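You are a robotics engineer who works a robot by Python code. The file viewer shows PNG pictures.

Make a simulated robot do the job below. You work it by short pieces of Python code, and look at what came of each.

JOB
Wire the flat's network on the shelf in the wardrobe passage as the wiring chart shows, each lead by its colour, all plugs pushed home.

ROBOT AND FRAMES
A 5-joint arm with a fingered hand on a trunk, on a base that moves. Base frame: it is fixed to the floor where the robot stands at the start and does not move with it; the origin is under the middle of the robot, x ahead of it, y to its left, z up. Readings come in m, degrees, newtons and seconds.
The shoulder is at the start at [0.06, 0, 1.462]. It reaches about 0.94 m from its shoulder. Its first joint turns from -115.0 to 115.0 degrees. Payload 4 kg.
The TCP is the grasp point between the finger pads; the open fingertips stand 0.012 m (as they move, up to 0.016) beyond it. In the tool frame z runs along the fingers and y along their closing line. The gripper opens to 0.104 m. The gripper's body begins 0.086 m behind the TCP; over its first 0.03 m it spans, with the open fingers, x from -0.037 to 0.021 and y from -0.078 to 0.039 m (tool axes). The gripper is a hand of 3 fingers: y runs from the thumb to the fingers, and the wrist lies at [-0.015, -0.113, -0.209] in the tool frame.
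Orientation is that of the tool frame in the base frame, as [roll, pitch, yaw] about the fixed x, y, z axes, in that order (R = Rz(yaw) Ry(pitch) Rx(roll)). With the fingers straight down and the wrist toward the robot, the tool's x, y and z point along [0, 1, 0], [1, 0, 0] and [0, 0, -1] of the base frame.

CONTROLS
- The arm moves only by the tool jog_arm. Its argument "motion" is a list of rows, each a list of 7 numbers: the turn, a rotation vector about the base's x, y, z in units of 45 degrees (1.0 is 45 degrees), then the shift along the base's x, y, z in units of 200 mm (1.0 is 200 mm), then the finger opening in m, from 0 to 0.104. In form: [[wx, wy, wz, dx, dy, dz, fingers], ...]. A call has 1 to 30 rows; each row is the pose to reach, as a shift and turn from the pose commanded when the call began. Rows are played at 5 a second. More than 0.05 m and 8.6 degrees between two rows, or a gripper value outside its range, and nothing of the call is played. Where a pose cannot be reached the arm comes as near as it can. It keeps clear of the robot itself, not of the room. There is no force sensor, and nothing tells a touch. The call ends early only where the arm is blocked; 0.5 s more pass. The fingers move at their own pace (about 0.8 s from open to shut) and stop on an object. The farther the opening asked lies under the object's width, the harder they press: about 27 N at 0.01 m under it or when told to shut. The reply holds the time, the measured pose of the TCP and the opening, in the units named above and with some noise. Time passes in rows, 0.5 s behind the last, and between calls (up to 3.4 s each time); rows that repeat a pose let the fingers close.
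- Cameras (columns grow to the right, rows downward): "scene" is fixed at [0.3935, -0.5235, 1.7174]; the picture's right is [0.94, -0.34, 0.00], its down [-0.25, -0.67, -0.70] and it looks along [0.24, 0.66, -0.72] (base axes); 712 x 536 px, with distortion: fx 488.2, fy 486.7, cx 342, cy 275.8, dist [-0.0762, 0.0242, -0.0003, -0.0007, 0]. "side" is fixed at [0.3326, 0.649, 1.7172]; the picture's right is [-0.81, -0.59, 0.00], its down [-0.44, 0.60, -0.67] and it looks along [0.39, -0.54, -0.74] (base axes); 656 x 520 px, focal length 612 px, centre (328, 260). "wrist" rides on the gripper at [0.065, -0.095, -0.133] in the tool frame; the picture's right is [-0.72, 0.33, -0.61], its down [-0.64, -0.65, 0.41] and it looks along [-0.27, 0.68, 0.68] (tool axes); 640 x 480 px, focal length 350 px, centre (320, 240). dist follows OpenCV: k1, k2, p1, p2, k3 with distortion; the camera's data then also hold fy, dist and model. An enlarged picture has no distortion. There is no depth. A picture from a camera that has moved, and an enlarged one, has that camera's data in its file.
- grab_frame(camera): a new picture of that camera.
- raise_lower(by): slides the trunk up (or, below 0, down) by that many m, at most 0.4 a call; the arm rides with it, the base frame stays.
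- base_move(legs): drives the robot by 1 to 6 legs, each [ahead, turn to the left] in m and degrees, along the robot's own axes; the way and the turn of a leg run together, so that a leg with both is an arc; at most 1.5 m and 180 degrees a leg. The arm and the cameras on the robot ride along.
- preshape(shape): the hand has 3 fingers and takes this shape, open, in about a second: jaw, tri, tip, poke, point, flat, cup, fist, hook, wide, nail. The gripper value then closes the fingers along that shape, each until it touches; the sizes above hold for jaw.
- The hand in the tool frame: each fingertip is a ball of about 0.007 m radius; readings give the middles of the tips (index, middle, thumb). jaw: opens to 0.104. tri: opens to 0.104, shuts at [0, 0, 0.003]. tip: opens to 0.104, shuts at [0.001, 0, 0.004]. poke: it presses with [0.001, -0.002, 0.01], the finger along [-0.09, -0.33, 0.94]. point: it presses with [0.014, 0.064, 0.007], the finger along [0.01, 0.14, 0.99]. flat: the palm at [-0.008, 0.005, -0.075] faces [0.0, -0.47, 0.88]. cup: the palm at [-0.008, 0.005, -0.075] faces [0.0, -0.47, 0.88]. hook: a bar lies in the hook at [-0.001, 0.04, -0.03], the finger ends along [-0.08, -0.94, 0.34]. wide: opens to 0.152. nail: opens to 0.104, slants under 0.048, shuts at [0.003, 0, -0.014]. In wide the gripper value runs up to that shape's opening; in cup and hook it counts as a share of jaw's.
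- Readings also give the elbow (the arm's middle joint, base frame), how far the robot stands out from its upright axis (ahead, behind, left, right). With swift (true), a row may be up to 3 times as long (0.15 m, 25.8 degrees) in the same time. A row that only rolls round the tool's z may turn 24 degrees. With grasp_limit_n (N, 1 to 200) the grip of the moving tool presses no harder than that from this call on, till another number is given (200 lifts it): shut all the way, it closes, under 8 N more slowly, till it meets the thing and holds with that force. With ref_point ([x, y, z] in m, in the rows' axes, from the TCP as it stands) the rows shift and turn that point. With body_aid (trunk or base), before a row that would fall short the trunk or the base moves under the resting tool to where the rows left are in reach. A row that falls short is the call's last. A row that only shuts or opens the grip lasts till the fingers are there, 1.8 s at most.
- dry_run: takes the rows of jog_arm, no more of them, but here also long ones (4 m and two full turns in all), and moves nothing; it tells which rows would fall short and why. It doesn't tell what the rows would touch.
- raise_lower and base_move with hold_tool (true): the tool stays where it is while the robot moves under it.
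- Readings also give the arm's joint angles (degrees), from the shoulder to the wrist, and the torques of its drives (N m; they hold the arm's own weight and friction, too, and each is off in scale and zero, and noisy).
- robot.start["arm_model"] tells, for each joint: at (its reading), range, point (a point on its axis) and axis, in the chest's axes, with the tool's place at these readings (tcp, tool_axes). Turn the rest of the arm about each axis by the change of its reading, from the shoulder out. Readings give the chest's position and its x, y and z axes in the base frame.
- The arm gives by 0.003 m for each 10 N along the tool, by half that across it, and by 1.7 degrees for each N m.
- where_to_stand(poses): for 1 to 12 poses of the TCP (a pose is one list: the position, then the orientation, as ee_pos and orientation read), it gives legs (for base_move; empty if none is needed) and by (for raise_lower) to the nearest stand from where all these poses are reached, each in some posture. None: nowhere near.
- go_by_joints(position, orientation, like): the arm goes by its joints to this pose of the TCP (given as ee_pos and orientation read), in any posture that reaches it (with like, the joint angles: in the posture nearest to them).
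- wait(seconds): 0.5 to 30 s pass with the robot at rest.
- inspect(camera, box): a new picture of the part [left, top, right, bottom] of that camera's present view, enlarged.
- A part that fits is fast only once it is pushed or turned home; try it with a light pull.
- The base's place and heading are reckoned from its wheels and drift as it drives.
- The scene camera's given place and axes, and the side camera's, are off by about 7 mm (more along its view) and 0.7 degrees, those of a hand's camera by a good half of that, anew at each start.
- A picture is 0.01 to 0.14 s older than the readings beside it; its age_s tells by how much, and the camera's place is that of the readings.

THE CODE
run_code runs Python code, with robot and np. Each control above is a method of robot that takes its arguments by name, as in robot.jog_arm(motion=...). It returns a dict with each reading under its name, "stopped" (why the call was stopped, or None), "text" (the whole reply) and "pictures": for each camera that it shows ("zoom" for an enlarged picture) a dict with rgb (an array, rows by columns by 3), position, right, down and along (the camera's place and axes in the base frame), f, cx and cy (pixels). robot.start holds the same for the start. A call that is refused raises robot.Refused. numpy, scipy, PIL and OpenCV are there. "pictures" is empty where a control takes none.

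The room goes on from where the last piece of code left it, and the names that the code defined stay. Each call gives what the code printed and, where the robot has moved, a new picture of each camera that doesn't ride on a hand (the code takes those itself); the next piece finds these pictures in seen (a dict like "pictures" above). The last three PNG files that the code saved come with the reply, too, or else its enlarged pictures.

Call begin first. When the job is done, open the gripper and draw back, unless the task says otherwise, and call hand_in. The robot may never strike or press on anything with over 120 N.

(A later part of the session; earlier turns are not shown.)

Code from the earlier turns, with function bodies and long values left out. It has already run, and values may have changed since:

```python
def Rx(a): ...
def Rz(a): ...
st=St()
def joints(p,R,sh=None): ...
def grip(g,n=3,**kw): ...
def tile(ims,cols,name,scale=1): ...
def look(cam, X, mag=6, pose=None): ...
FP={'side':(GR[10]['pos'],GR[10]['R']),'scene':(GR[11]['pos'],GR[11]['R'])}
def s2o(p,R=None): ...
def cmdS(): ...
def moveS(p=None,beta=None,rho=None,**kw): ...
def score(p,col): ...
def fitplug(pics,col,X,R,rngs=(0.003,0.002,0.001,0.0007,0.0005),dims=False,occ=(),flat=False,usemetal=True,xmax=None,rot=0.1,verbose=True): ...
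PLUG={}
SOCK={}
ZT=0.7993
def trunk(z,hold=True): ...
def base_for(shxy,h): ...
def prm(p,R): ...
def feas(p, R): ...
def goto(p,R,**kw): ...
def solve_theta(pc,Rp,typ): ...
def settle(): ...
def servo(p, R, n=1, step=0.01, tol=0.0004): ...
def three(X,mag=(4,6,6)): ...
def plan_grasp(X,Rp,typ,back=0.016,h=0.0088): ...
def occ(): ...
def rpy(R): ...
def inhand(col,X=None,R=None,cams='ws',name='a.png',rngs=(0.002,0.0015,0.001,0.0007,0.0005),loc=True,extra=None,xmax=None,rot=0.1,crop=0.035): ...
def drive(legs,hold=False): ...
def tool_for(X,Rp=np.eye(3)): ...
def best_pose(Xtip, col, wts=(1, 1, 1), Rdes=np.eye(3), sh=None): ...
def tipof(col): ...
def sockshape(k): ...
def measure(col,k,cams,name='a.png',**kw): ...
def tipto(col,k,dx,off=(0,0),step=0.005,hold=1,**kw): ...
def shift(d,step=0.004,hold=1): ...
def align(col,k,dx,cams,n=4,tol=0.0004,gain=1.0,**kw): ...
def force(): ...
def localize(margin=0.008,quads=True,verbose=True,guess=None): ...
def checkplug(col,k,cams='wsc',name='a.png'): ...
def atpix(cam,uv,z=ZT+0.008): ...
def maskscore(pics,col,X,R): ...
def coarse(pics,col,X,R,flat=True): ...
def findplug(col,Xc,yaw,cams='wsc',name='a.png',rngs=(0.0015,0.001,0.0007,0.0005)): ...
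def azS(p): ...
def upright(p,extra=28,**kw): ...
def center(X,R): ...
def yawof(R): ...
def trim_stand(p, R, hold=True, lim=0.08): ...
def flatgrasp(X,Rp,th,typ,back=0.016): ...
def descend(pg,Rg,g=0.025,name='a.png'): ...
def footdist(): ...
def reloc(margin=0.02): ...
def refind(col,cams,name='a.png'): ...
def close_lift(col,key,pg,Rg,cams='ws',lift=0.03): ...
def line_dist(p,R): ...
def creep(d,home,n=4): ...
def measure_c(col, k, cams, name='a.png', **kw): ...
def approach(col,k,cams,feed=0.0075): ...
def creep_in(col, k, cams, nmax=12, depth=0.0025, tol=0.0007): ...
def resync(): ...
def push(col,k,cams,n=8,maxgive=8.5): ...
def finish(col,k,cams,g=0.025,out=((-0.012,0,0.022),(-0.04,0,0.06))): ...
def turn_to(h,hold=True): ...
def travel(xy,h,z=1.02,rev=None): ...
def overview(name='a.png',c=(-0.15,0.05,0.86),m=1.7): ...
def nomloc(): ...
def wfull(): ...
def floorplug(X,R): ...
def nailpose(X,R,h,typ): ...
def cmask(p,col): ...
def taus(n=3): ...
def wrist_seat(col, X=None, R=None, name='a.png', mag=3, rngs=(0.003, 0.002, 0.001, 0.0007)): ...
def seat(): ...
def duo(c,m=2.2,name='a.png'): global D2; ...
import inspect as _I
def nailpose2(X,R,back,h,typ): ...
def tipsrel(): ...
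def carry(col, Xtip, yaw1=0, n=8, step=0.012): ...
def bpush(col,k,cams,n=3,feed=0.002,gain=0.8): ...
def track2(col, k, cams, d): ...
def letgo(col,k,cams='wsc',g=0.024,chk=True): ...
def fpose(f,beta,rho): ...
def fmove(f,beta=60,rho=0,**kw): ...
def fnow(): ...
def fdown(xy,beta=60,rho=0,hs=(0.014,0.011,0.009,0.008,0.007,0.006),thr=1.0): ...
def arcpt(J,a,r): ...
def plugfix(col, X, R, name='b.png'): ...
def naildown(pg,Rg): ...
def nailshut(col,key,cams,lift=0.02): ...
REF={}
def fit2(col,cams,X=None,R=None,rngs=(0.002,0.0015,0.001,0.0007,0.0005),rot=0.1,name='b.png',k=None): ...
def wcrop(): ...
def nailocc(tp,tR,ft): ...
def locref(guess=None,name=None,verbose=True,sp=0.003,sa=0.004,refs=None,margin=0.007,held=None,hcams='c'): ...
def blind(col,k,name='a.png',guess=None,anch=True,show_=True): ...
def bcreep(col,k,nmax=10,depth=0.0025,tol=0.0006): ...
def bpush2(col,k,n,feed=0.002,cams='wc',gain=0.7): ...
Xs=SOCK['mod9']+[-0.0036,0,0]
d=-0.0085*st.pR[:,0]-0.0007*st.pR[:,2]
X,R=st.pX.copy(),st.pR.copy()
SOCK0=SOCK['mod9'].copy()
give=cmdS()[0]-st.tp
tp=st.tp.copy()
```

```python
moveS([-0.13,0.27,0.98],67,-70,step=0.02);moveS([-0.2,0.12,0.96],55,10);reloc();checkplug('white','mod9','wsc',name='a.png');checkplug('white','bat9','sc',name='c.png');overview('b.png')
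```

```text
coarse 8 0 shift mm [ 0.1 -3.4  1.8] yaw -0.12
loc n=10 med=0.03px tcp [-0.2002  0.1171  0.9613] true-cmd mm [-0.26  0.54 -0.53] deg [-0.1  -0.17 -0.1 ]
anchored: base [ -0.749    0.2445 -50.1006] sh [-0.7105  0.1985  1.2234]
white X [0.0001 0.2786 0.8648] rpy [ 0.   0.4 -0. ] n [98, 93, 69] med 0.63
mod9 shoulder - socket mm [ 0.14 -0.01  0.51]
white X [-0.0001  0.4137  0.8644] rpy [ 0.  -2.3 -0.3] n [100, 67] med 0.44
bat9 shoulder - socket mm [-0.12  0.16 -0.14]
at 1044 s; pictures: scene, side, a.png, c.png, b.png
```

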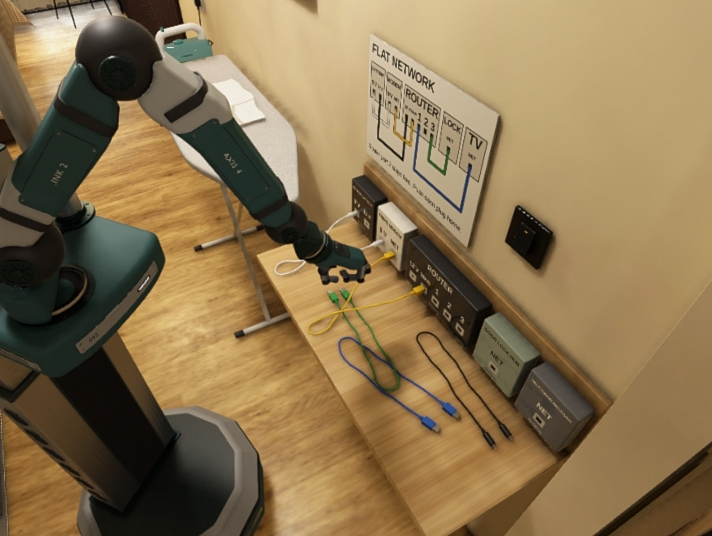

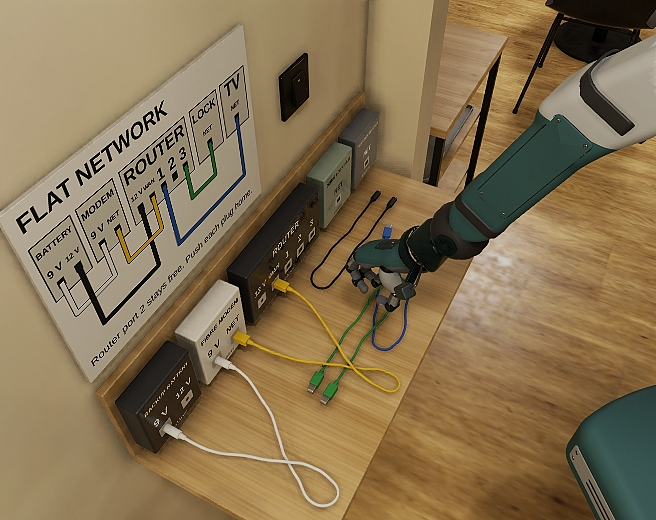

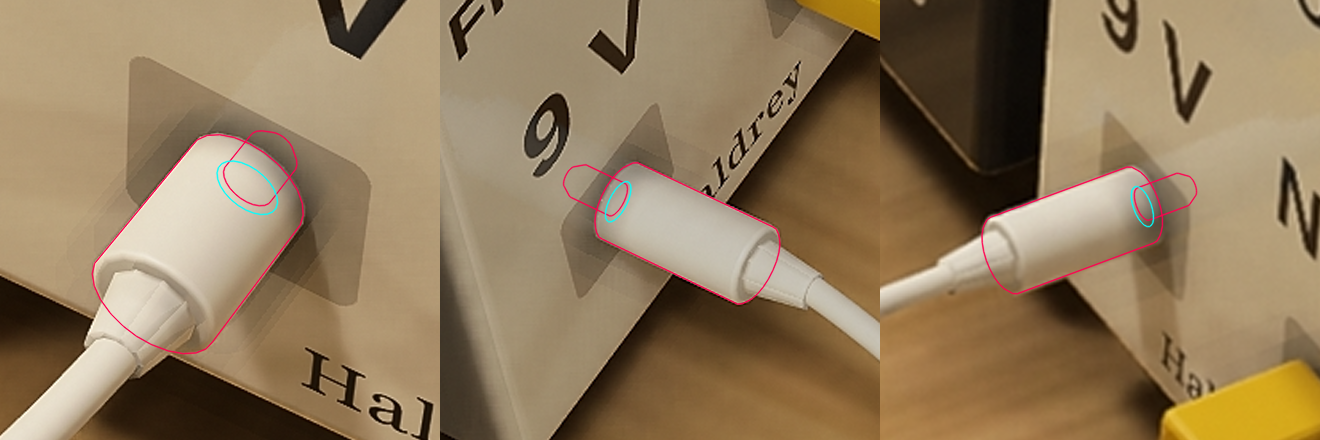

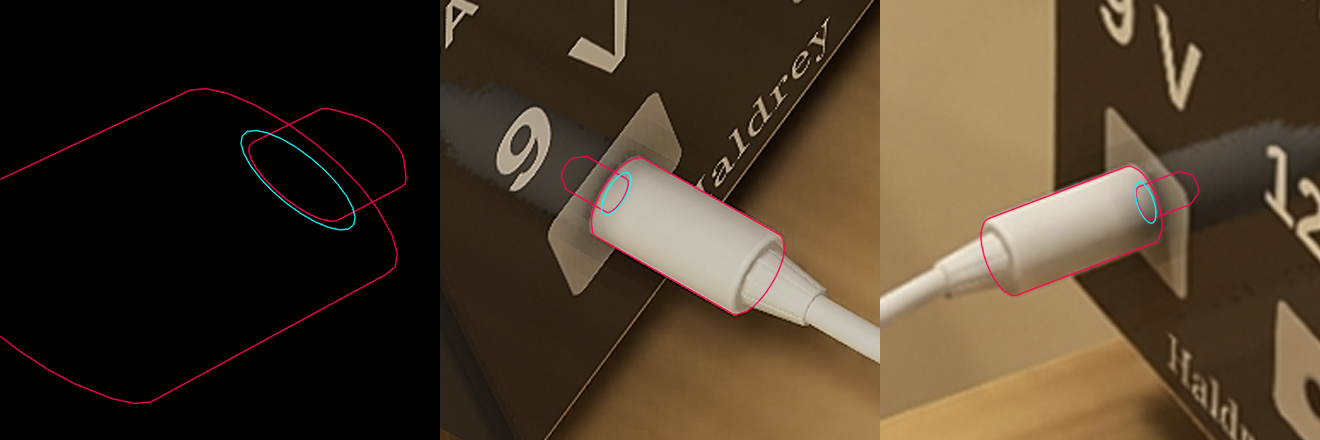

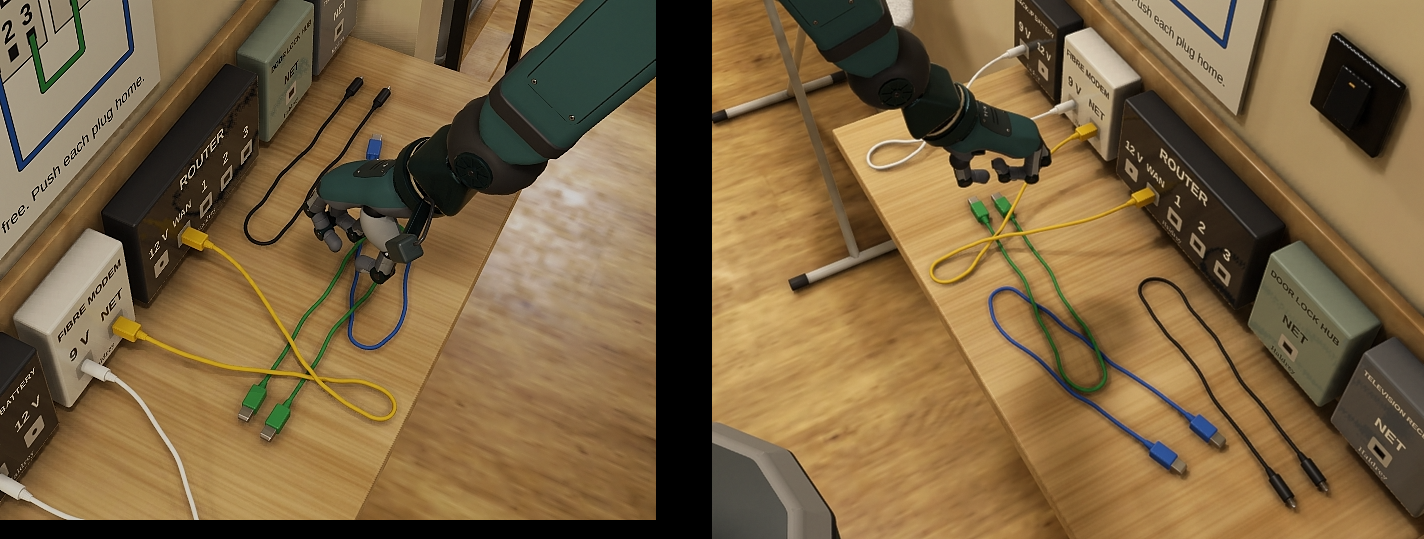

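```python
REF['mod9']=('white',np.array([0.0001,0.2786,0.8648]),np.eye(3))
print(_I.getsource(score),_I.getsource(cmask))
moveS([-0.2,-0.08,0.95],50,10);reloc()
c=SOCK['wan']-[0.01,0,0];Xw,Rw,_=fitplug([look('side',c),look('scene',c)],'yellow',SOCK['wan'].copy(),np.eye(3),rngs=(0.002,0.001,0.0007,0.0005),usemetal=False)
PLUG['bk2']=findplug('black',atpix('scene',(489,439)),-93,cams='wsc',name='b.png')
X,R=PLUG['bk2'];st.typ='B';pg,Rg=nailpose2(X,R,0.017,0.006,'B')
overview(c=(-0.15,-0.1,0.85))
```

```text
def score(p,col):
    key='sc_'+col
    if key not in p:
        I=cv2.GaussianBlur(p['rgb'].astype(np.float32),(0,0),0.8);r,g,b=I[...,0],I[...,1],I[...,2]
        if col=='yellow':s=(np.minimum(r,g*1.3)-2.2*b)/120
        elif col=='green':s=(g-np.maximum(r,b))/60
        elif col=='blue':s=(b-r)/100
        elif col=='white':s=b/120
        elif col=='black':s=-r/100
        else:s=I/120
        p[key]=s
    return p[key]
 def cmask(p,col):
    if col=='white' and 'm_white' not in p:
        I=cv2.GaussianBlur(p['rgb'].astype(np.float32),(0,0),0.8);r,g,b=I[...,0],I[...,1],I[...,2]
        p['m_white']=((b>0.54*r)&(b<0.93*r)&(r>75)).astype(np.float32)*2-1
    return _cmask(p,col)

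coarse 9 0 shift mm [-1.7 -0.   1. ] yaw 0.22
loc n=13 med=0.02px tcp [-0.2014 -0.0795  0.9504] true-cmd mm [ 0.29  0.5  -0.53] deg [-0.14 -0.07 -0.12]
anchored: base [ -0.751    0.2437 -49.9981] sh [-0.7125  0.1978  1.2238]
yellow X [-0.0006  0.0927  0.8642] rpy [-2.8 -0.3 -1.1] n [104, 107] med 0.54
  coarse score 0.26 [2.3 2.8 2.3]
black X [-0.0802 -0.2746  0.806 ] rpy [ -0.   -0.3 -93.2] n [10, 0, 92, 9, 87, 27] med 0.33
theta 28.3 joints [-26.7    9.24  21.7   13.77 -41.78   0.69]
at 1046 s; pictures: scene, side, b.png, a.png
```

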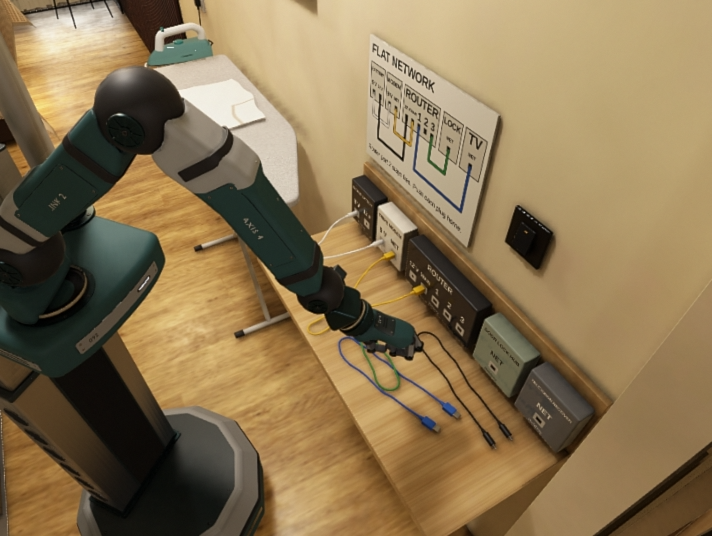

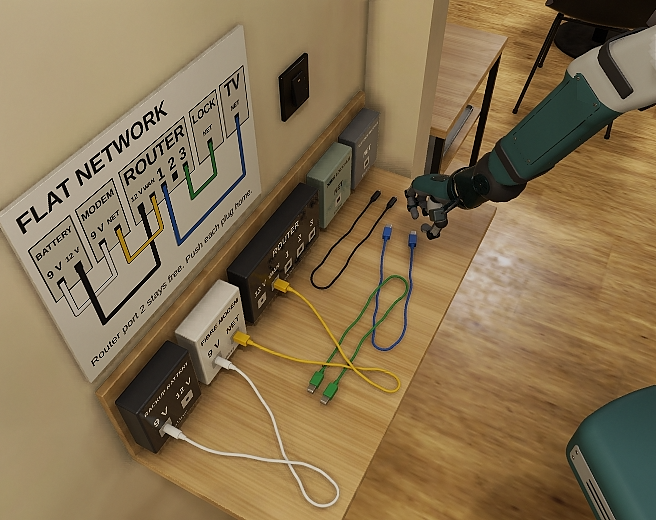

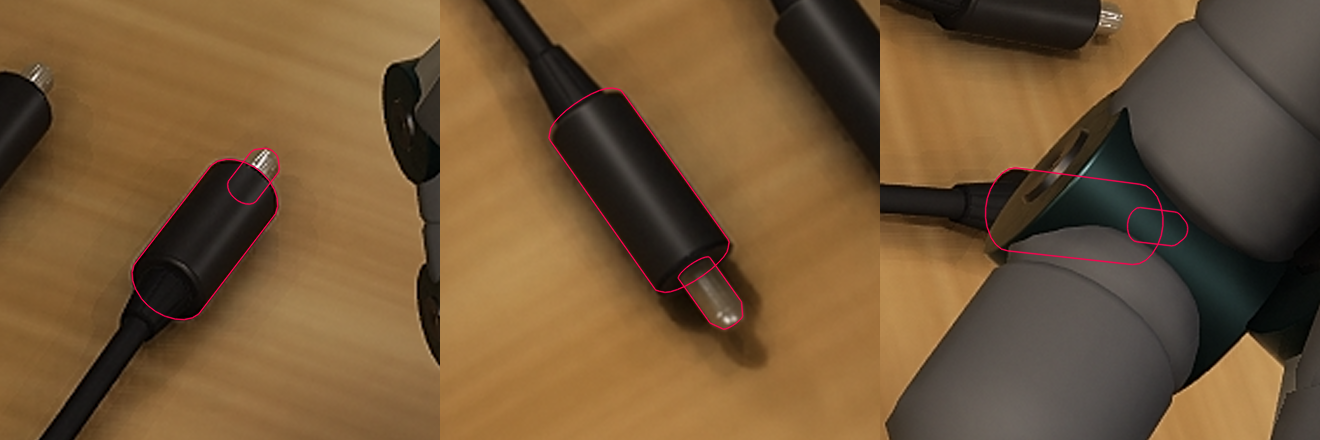

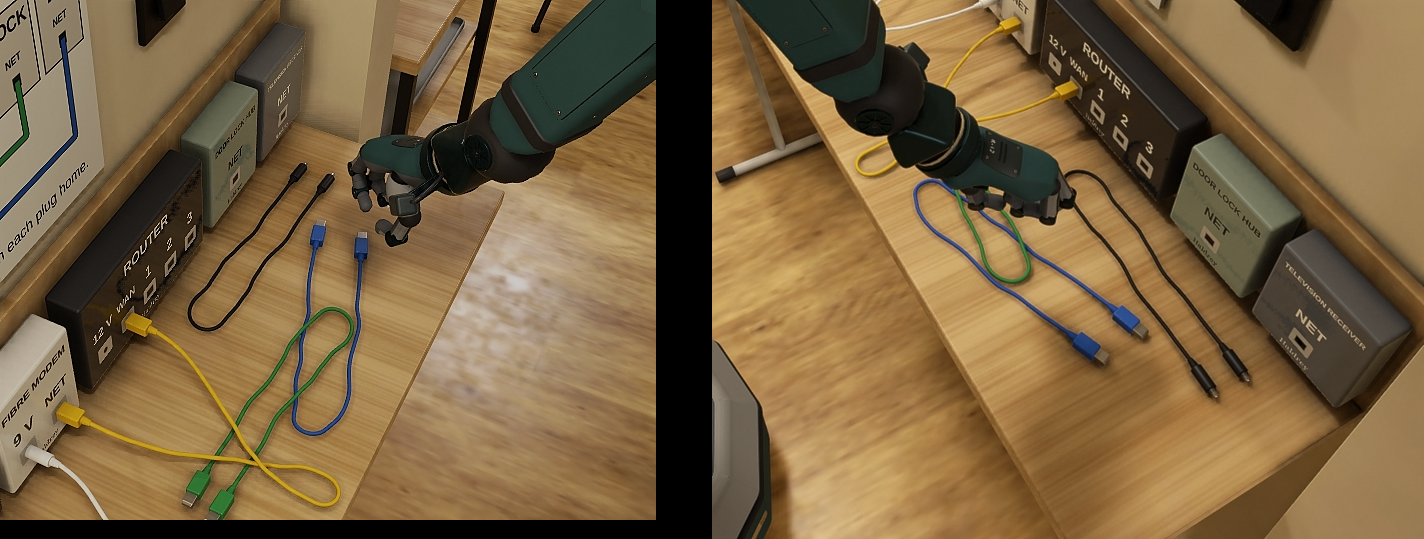

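```python
REF['wan']=('yellow',Xw,Rw)
upright([-0.23,0.0,0.98]);trunk(1.15);moveS([-0.25,0.0,0.96],55,10);drive([[0.06,0]],False);reloc()
X,R=PLUG['bk2'];pg,Rg=nailpose2(X,R,0.018,0.006,'B');grip(0.02,3)
print(joints(*s2o(pg+[0,0,0.08],Rg)))
goto(pg+[-0.02,0.02,0.09],Rg);servo(pg+[-0.005,0,0.025],Rg,0,step=0.015);localize(0.005)
tile(three(center(X,R),mag=(2.5,5,5)),3,'a.png',0.8)
```

```text
base [ -0.7113   0.1976 -49.9087] sh [-0.6727  0.1517  1.1521]
coarse 8 0 shift mm [ 3.6  2.3 -3. ] yaw 0.16
loc n=14 med=0.02px tcp [-0.2074 -0.0438  0.9569] true-cmd mm [ 0.22 -0.47  0.33] deg [0.1  0.12 0.07]
anchored: base [ -0.7085   0.1975 -49.6756] sh [-0.6697  0.1517  1.1495]
theta 27.1 joints [-25.91 -15.1   59.84   0.58 -40.33   0.6 ]
[-25.9176 -25.2199  64.8817   5.6665 -40.3422   0.5891]
localize failed 0
localize failed 0
localize failed 0
localize failed 0
at 1057 s; pictures: scene, side, a.png
```

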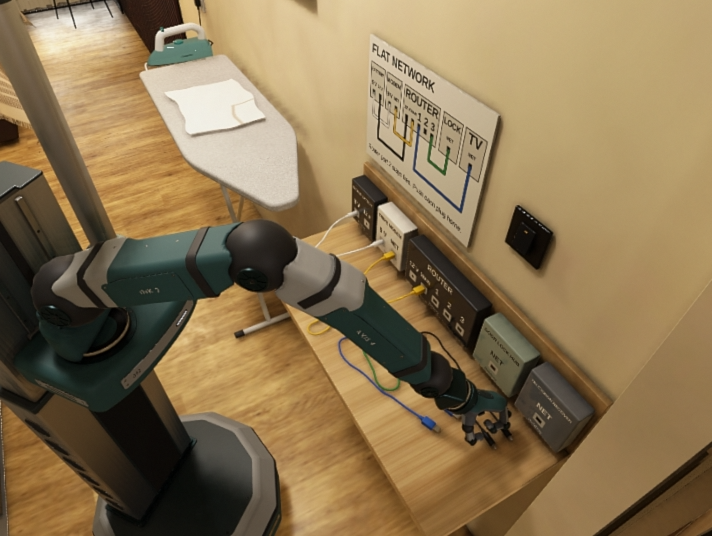

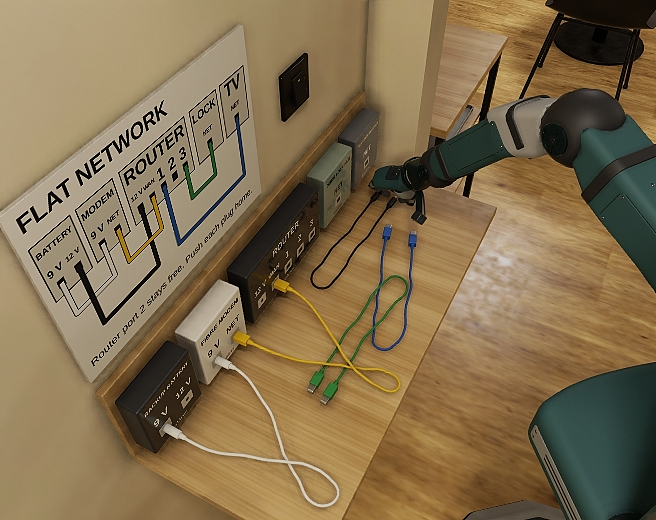

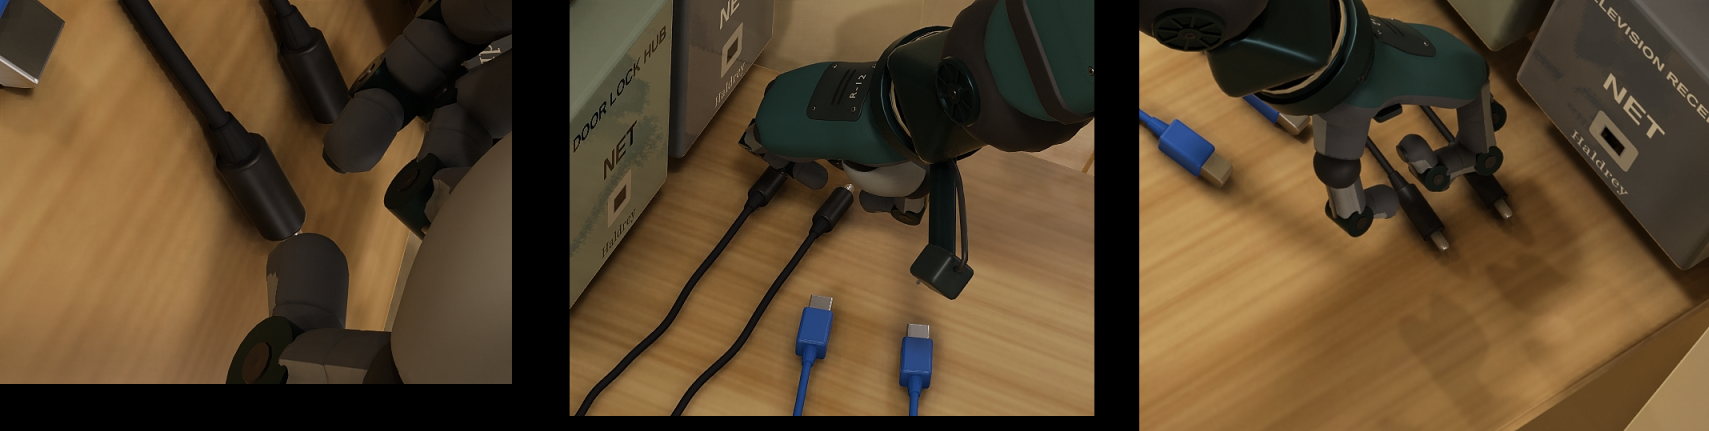

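```python
for k,uv,yw in [('bl1',(387,233),-76),('bl2',(412,239),-80)]:
    PLUG[k]=findplug('blue',atpix('side',uv),yw,cams='s' if k=='bl1' else 'sc',name=None)
X1=PLUG['bl1'][0];print(PLUG['bl1'][0],PLUG['bl2'][0])
REF['bk2']=('black',)+PLUG['bk2'];REF['bl2']=('blue',)+PLUG['bl2']
e=plugfix('black',X,R)
locref(name='a.png',refs=['bk2'],sp=0.004)
```

```text
coarse score 0.95 [ 2.4 -1.1  1.2]
blue X [-0.105  -0.1841  0.8043] rpy [  2.    1.3 -74.4] n [104, 31] med 0.43
  coarse score 0.93 [0.8 2.4 2.9]
blue X [-0.1596 -0.1878  0.8053] rpy [ -0.1   1.2 -69. ] n [87, 31, 95, 52] med 0.28
[-0.105  -0.1841  0.8043] [-0.1596 -0.1878  0.8053]
  coarse score 0.51 [ 5.6 -2.5  1.5]
plug says tool is off by mm [-2.4  1.4 -0.1] yaw -0.7
locref [] [('bk2', 59)] [] med 0.08 true-cmd mm [-1.03 -0.32 -1.36] deg [ 0.  0. -0.]
at 1057 s; pictures: b.png, a.png
```

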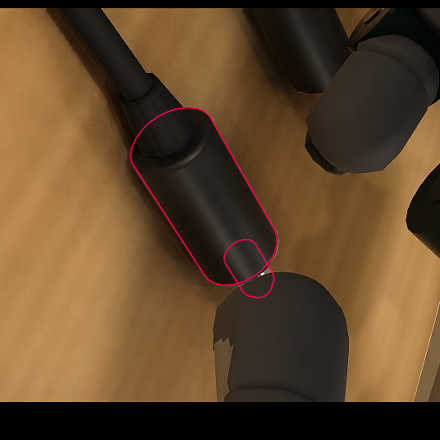

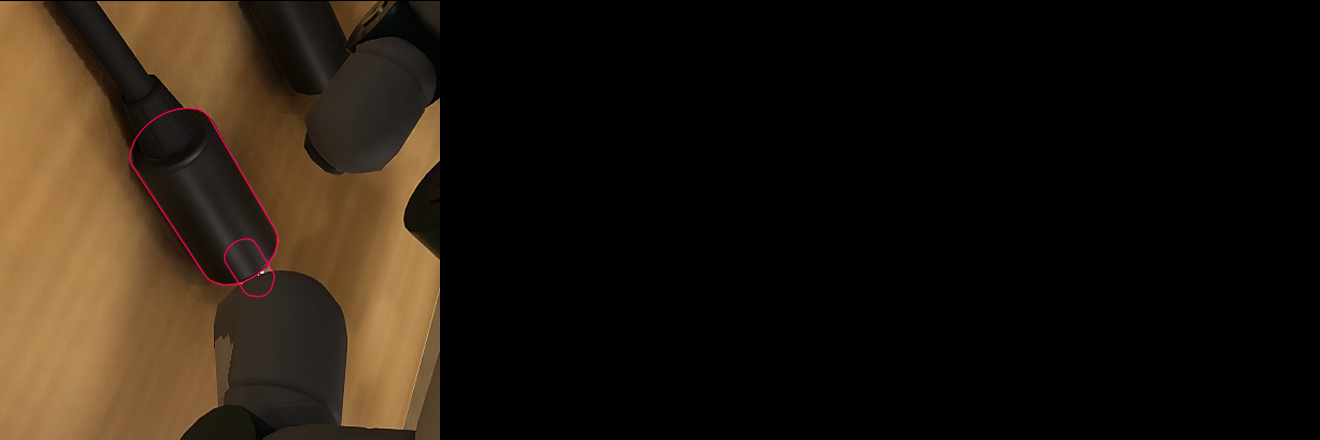

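```python
def toplane(X,R,cam='side',z=ZT+0.0065):
    o=FP[cam][0];return o+(X-o)*(z-o[2])/(X[2]-o[2]),Rz(yawof(R))
PLUG['bl1']=toplane(*PLUG['bl1']);REF['bl1']=('blue',)+PLUG['bl1'];print(PLUG['bl1'][0])
PLUG['bk1']=(np.array([-0.040,-0.277,0.806]),Rz(-93.5))
X1,R1,_=fitplug([look('side',center(*PLUG['bk1'])),look('scene',center(*PLUG['bk1']))],'black',*PLUG['bk1'],rngs=(0.001,0.0007,0.0005));PLUG['bk1']=(X1,R1);REF['bk1']=('black',X1,R1)
def serv2(p,R,refs,step=0.006,name=None):
    goto(p,R,step=step,hold=1);locref(refs=refs,name=name,sp=0.003);st.tso=st.tp-st.Rso@st.cmd_p
locref(name='b.png',refs=['bk2','bl1','bk1'],sp=0.004);st.tso=st.tp-st.Rso@st.cmd_p
serv2(pg+[-0.004,0,0.012],Rg,['bk2','bl1'],name='b.png');print(taus(2))
tile(three(center(X,R),mag=(2.5,5,5)),3,'a.png',0.8)
```

```text
[-0.1055 -0.1827  0.8058]
black X [-0.0401 -0.2768  0.8056] rpy [ -0.    0.2 -92.9] n [63, 8, 62, 27] med 0.48
locref [] [('bk2', 72), ('bl1', 130), ('bl1', 27), ('bk1', 19)] [] med 0.21 true-cmd mm [-1.82  0.97 -0.63] deg [-0.01  0.07 -0.08]
locref [] [('bk2', 61), ('bl1', 106), ('bl1', 27)] [] med 0.17 true-cmd mm [ 0.29 -0.17  0.64] deg [ 0.04  0.02 -0.05]
[-17.845  -5.085  -0.76 ]
at 1059 s; pictures: scene, side, b.png, a.png
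```

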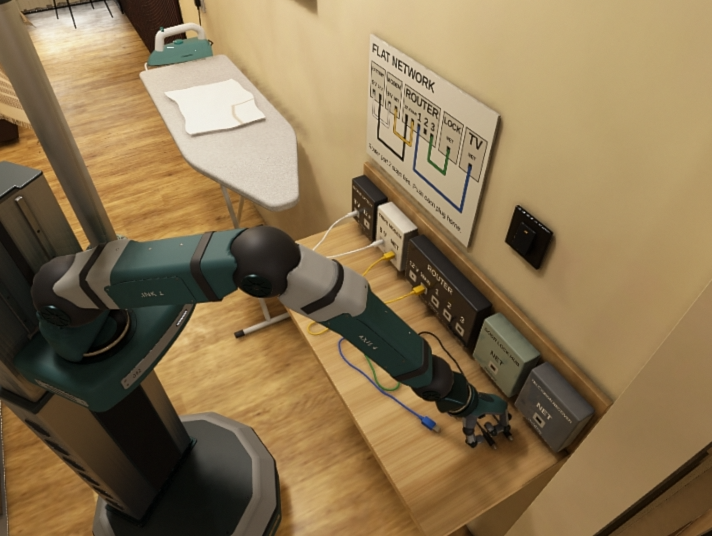

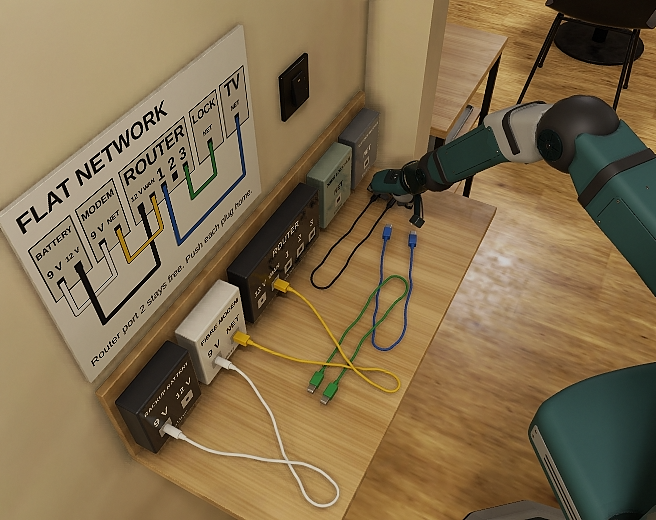

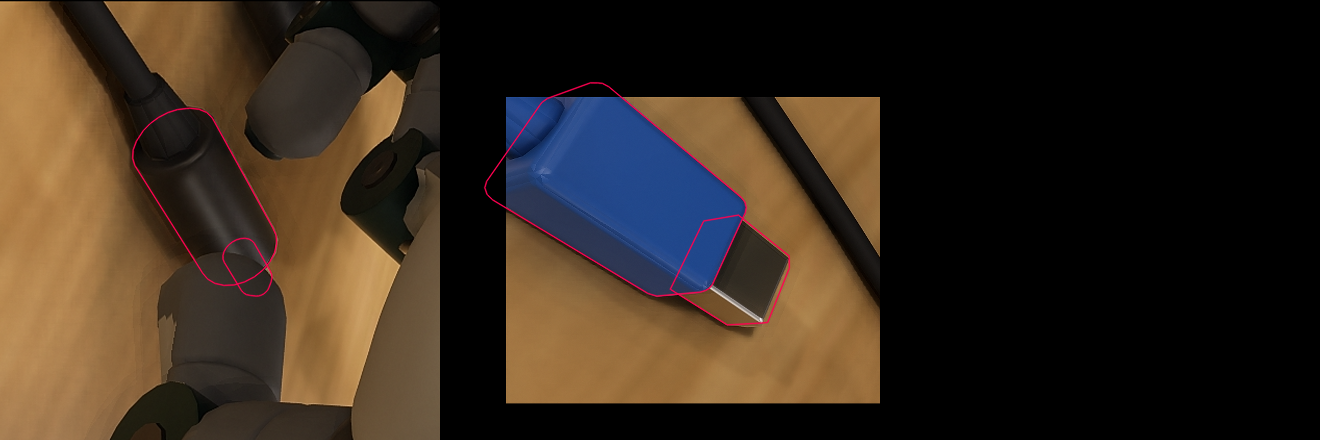

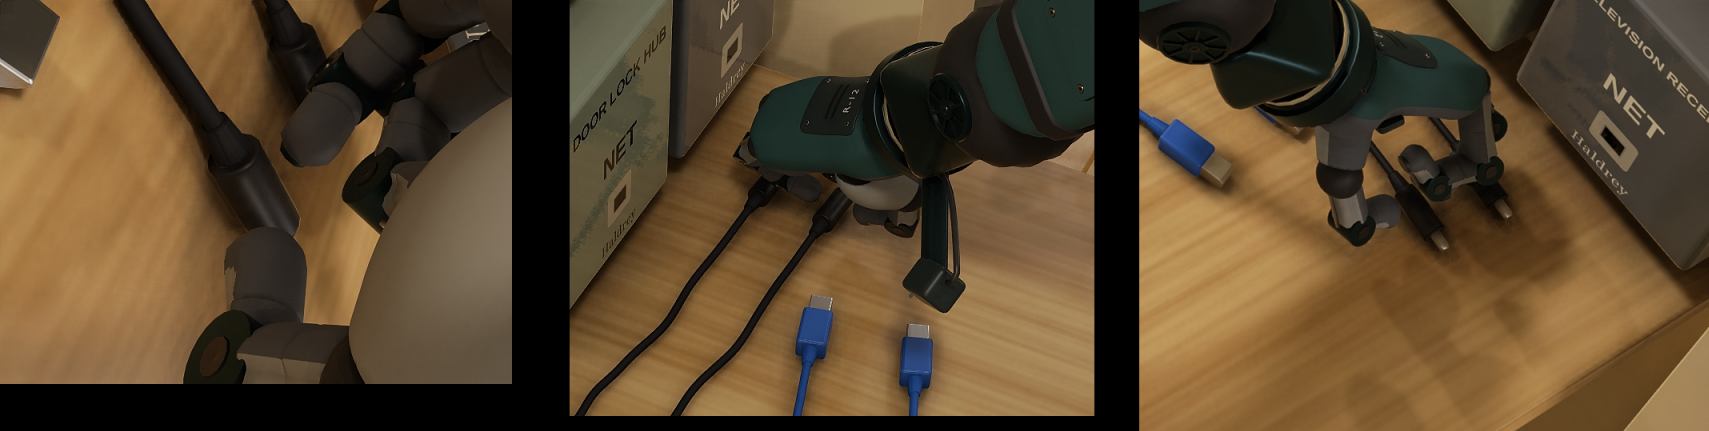

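```python
def naildown2(pg,Rg,refs,off=(0,0,0),t0=None):
    t0=taus(2) if t0 is None else t0
    for dz,o in [(0.006,1),(0.003,1),(0.003,0),(0.001,0),(-0.0005,0),(-0.002,0)]:
        goto(pg+[0,0,dz]+o*np.array(off),Rg,step=0.003,hold=1);t=taus(2);locref(refs=refs,verbose=False)
        ft=np.array(st.r['fingertips']);print(dz,(t-t0).round(2),'tip heights mm',(((st.tp+ft@st.tR.T)[:,2]-ZT)*1000).round(1),'err',((st.tp-pg)*1000).round(1))
        if t[0]-t0[0]>2.2:break
naildown2(pg,Rg,['bk2','bl1'],off=(-0.004,0,0))
tile(three(center(X,R),mag=(2.5,5,5)),3,'a.png',0.8)
```

```text
0.006 [ 0.05 -0.2  -0.03] tip heights mm [12.2 47.3 12.8] err [-3.5 -0.6  5.7]
0.003 [-0.14  0.14 -0.03] tip heights mm [ 9.6 44.7 10.2] err [-3.8 -1.4  3.1]
0.003 [ 0.17  0.38 -0.01] tip heights mm [ 9.  44.1  9.6] err [0.  0.  2.5]
0.001 [1.38 0.96 0.26] tip heights mm [ 8.7 43.9  9.4] err [-0.3 -0.2  2.3]
-0.0005 [2.19 1.24 0.52] tip heights mm [ 9.4 43.7  8.8] err [ 0.4 -0.1  2.1]
-0.002 [3.73 2.25 1.07] tip heights mm [ 9.6 43.9  9.1] err [-0.   0.5  2.3]
at 1071 s; pictures: scene, side, a.png
```

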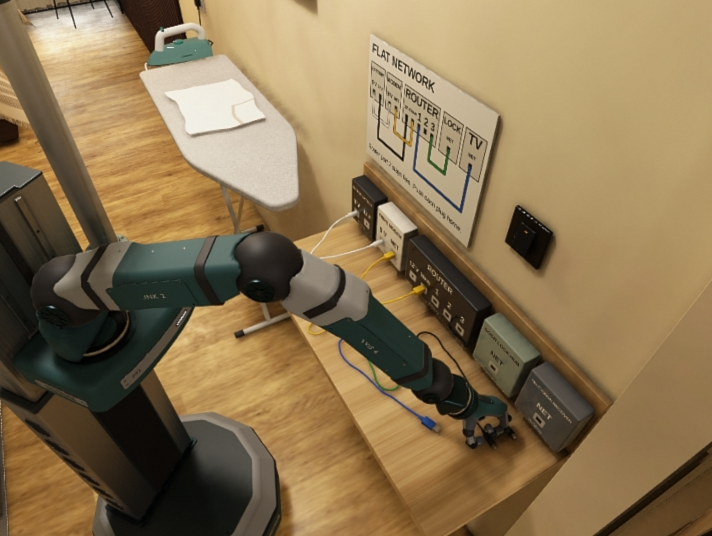

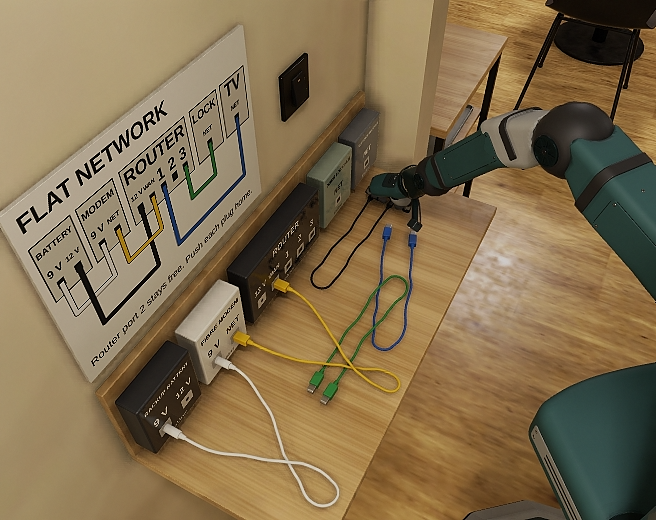

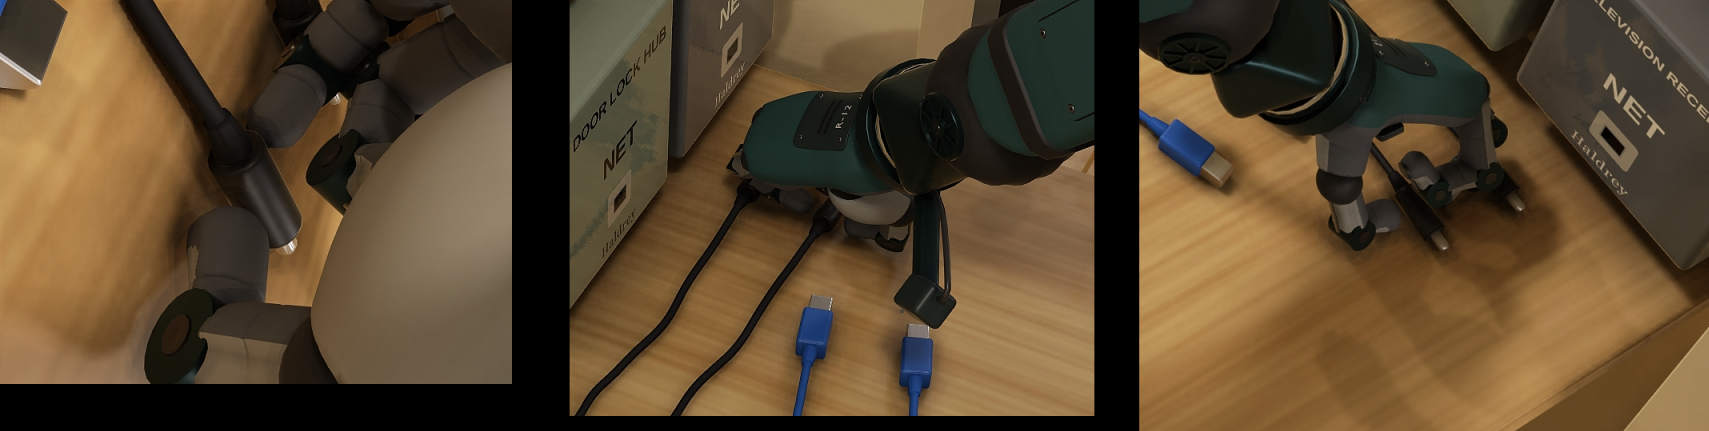

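```python
goto(pg+[0,0,-0.001],Rg,step=0.003)
for lim in [5,10]:
    grip(0.0,4,grasp_limit_n=lim);print(lim,st.w,st.r['fingertips'])
del REF['bk2'],REF['bk1']
locref(refs=['bl1'],guess=(st.tp,cmdS()[1]));fit2('black','wc',*PLUG['bk2'],name='b.png');tipsrel()
moveS(cmdS()[0]+[0,0,0.02],step=0.005,hold=1)
locref(refs=['bl1','bl2']);fit2('black','wc',name='a.png');tipsrel();W0=wcrop()
```

```text
5 0.0113 [[0.0028, 0.0111, -0.0155], [-0.008, -0.0035, -0.0504], [0.0034, -0.013, -0.0161]]
10 0.0093 [[0.0027, 0.0113, -0.0148], [-0.0081, -0.002, -0.0578], [0.0034, -0.013, -0.0161]]
locref [] [('bl1', 96), ('bl1', 35)] [] med 0.15 true-cmd mm [1.22 0.3  3.01] deg [-0.03 -0.01  0.04]
black X [-0.0806 -0.2743  0.8061] rpy [ -0.   -0.1 -94.9] n [51, 10, 17, 30] med 0.59
  hX [-13.18  -1.59  -4.4 ] a [-0.891 -0.03   0.453] tip in tool [-21.02  -1.85  -0.42]
  tips in plug frame [[-19.2, 12.3, 2.1], [-19.7, -12.0, 2.9]] theta 26.9
locref [] [('bl1', 109), ('bl1', 29)] [] med 0.12 true-cmd mm [ 1.16 -0.61  0.73] deg [-0.02 -0.01  0.04]
black X [-0.0806 -0.2756  0.8232] rpy [ -0.   -1.3 -94.2] n [53, 11, 48, 21] med 0.85
  hX [-13.22  -1.54  -3.68] a [-0.9   -0.018  0.436] tip in tool [-21.14  -1.7    0.16]
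  tips in plug frame [[-19.9, 11.1, 1.2], [-19.4, -11.7, 3.3]] theta 25.8
at 1075 s; pictures: scene, side, b.png, a.png
```

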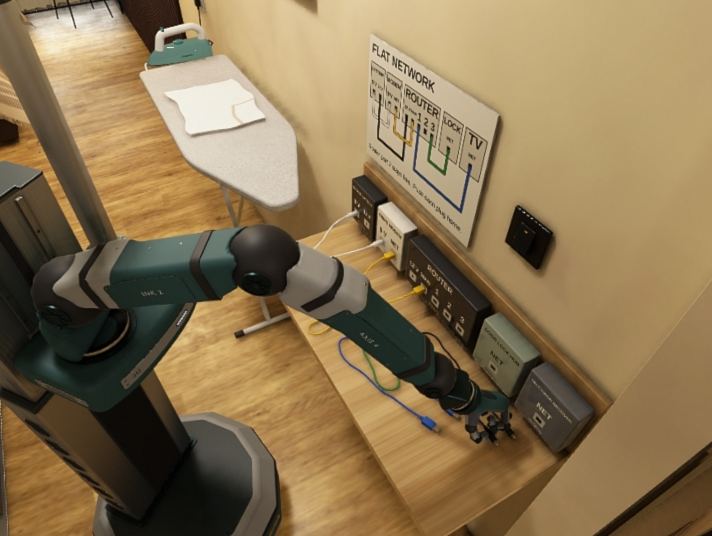

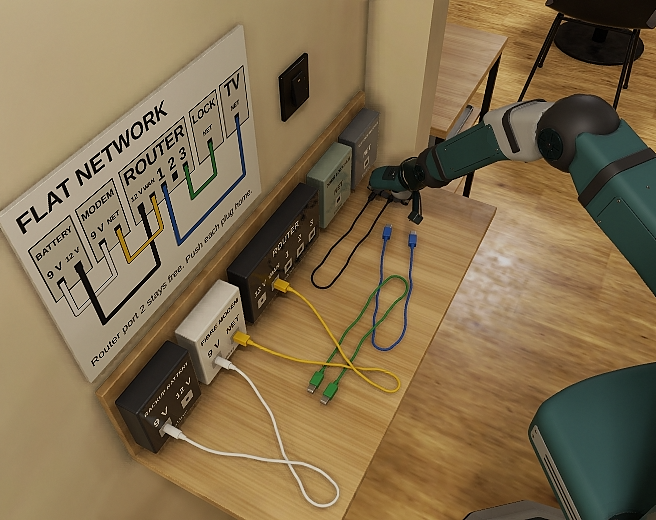

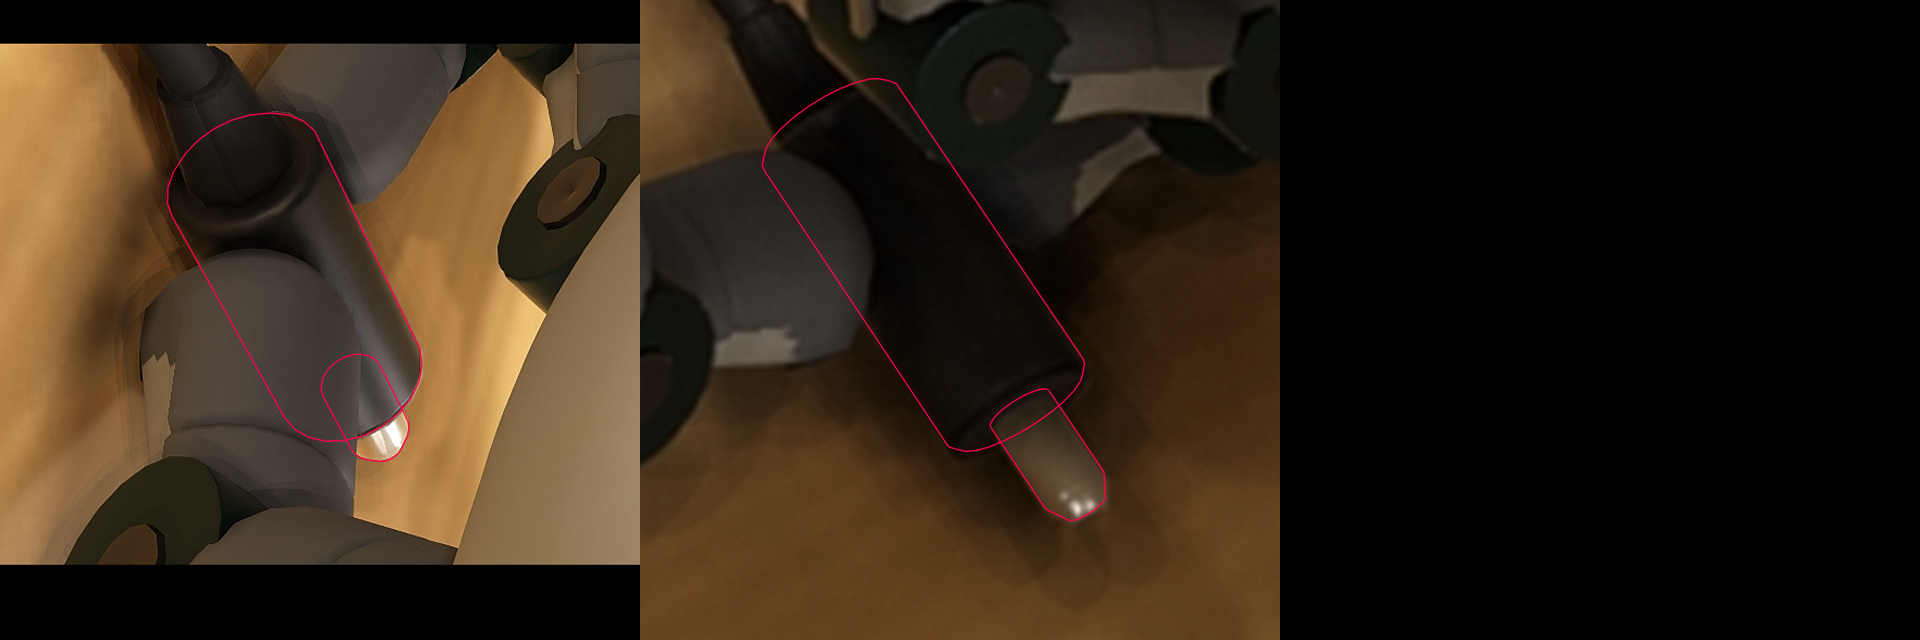

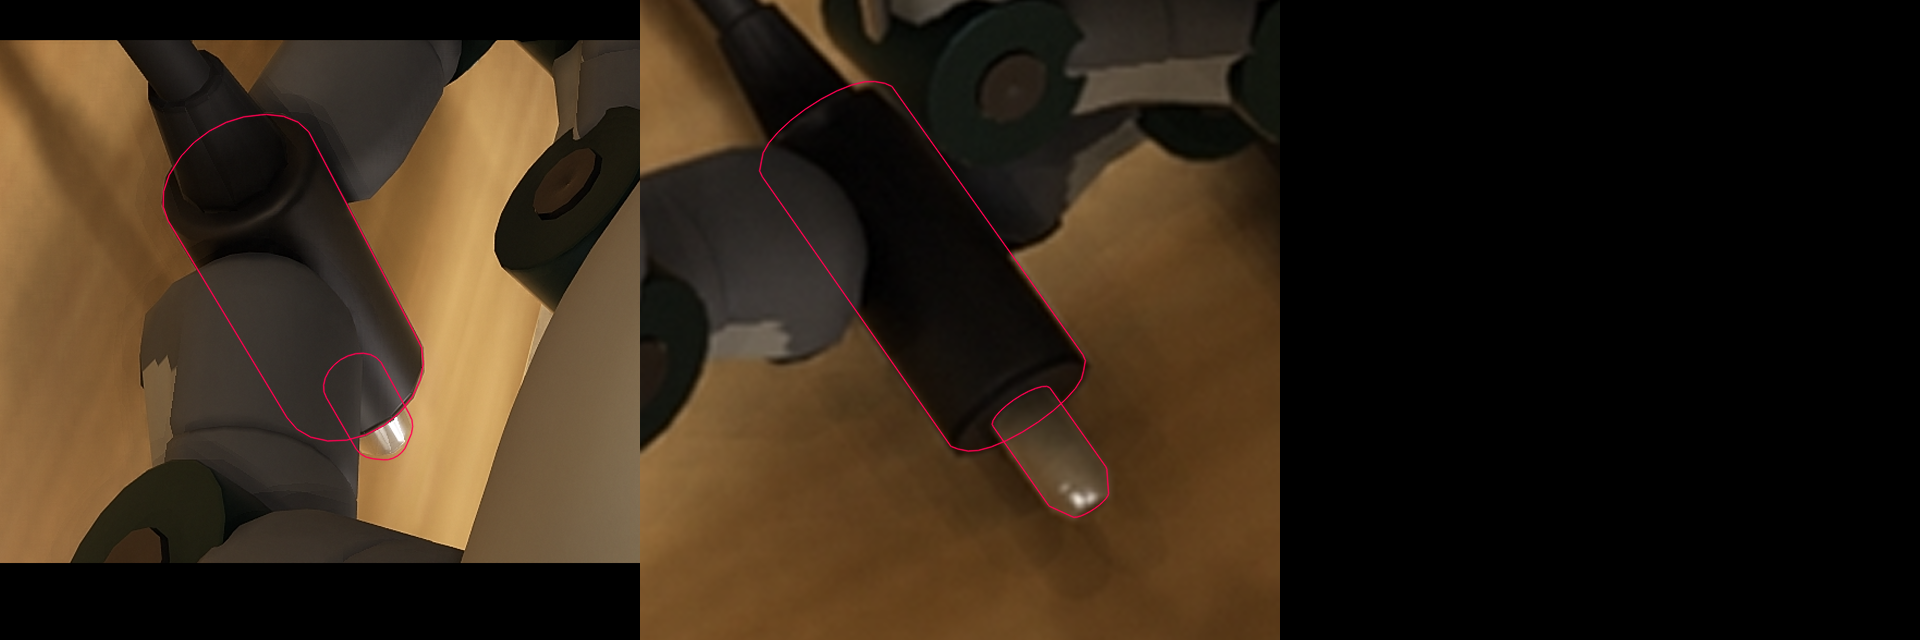

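```python
st.dR=np.eye(3);st.tso=st.tp-st.Rso@st.cmd_p
def way(col,W,step=0.01,run=True):
    c0=st.cmd_p.copy(),st.cmd_R.copy();P=[]
    for X,yw in W:
        p,R,x,e=best_pose(np.array(X),col,Rdes=Rz(yw));P.append((p,x));st.cmd_p,st.cmd_R=s2o(p,R);print(p.round(3),x.round(1),e,joints(*s2o(p,R)).round(2))
    st.cmd_p,st.cmd_R=c0
    if run:
        for p,x in P:moveS(p,x[0],x[1],step=step,astep=3)
        grip(0.0,1)
way('black',[((-0.09,-0.27,0.86),-80),((-0.095,-0.24,0.92),-60),((-0.10,-0.19,0.98),-35),((-0.12,-0.13,1.03),-10)])
W1=wcrop();tile([W0,W1],2,'b.png');overview(c=(-0.15,-0.1,0.9))
```

```text
[-0.095 -0.251  0.851] [ 60.6 -56.5] [-18.   0. -80.] [-24.91 -20.85  54.93  26.53 -56.53   0.62]
[-0.107 -0.225  0.911] [ 67.4 -76.4] [-29.   0. -60.] [-22.81 -29.08  59.1   37.38 -76.37   0.61]
[-0.118 -0.183  0.972] [ 70.2 -99.6] [-37.8   0.  -35. ] [-19.51 -40.12  69.25  41.03 -99.6    0.57]
[-0.14  -0.132  1.023] [  69.6 -122.6] [-45.6   0.  -10. ] [ -16.16  -53.02   83.65   39.01 -122.62    0.52]
at 1083 s; pictures: scene, side, b.png, a.png
```

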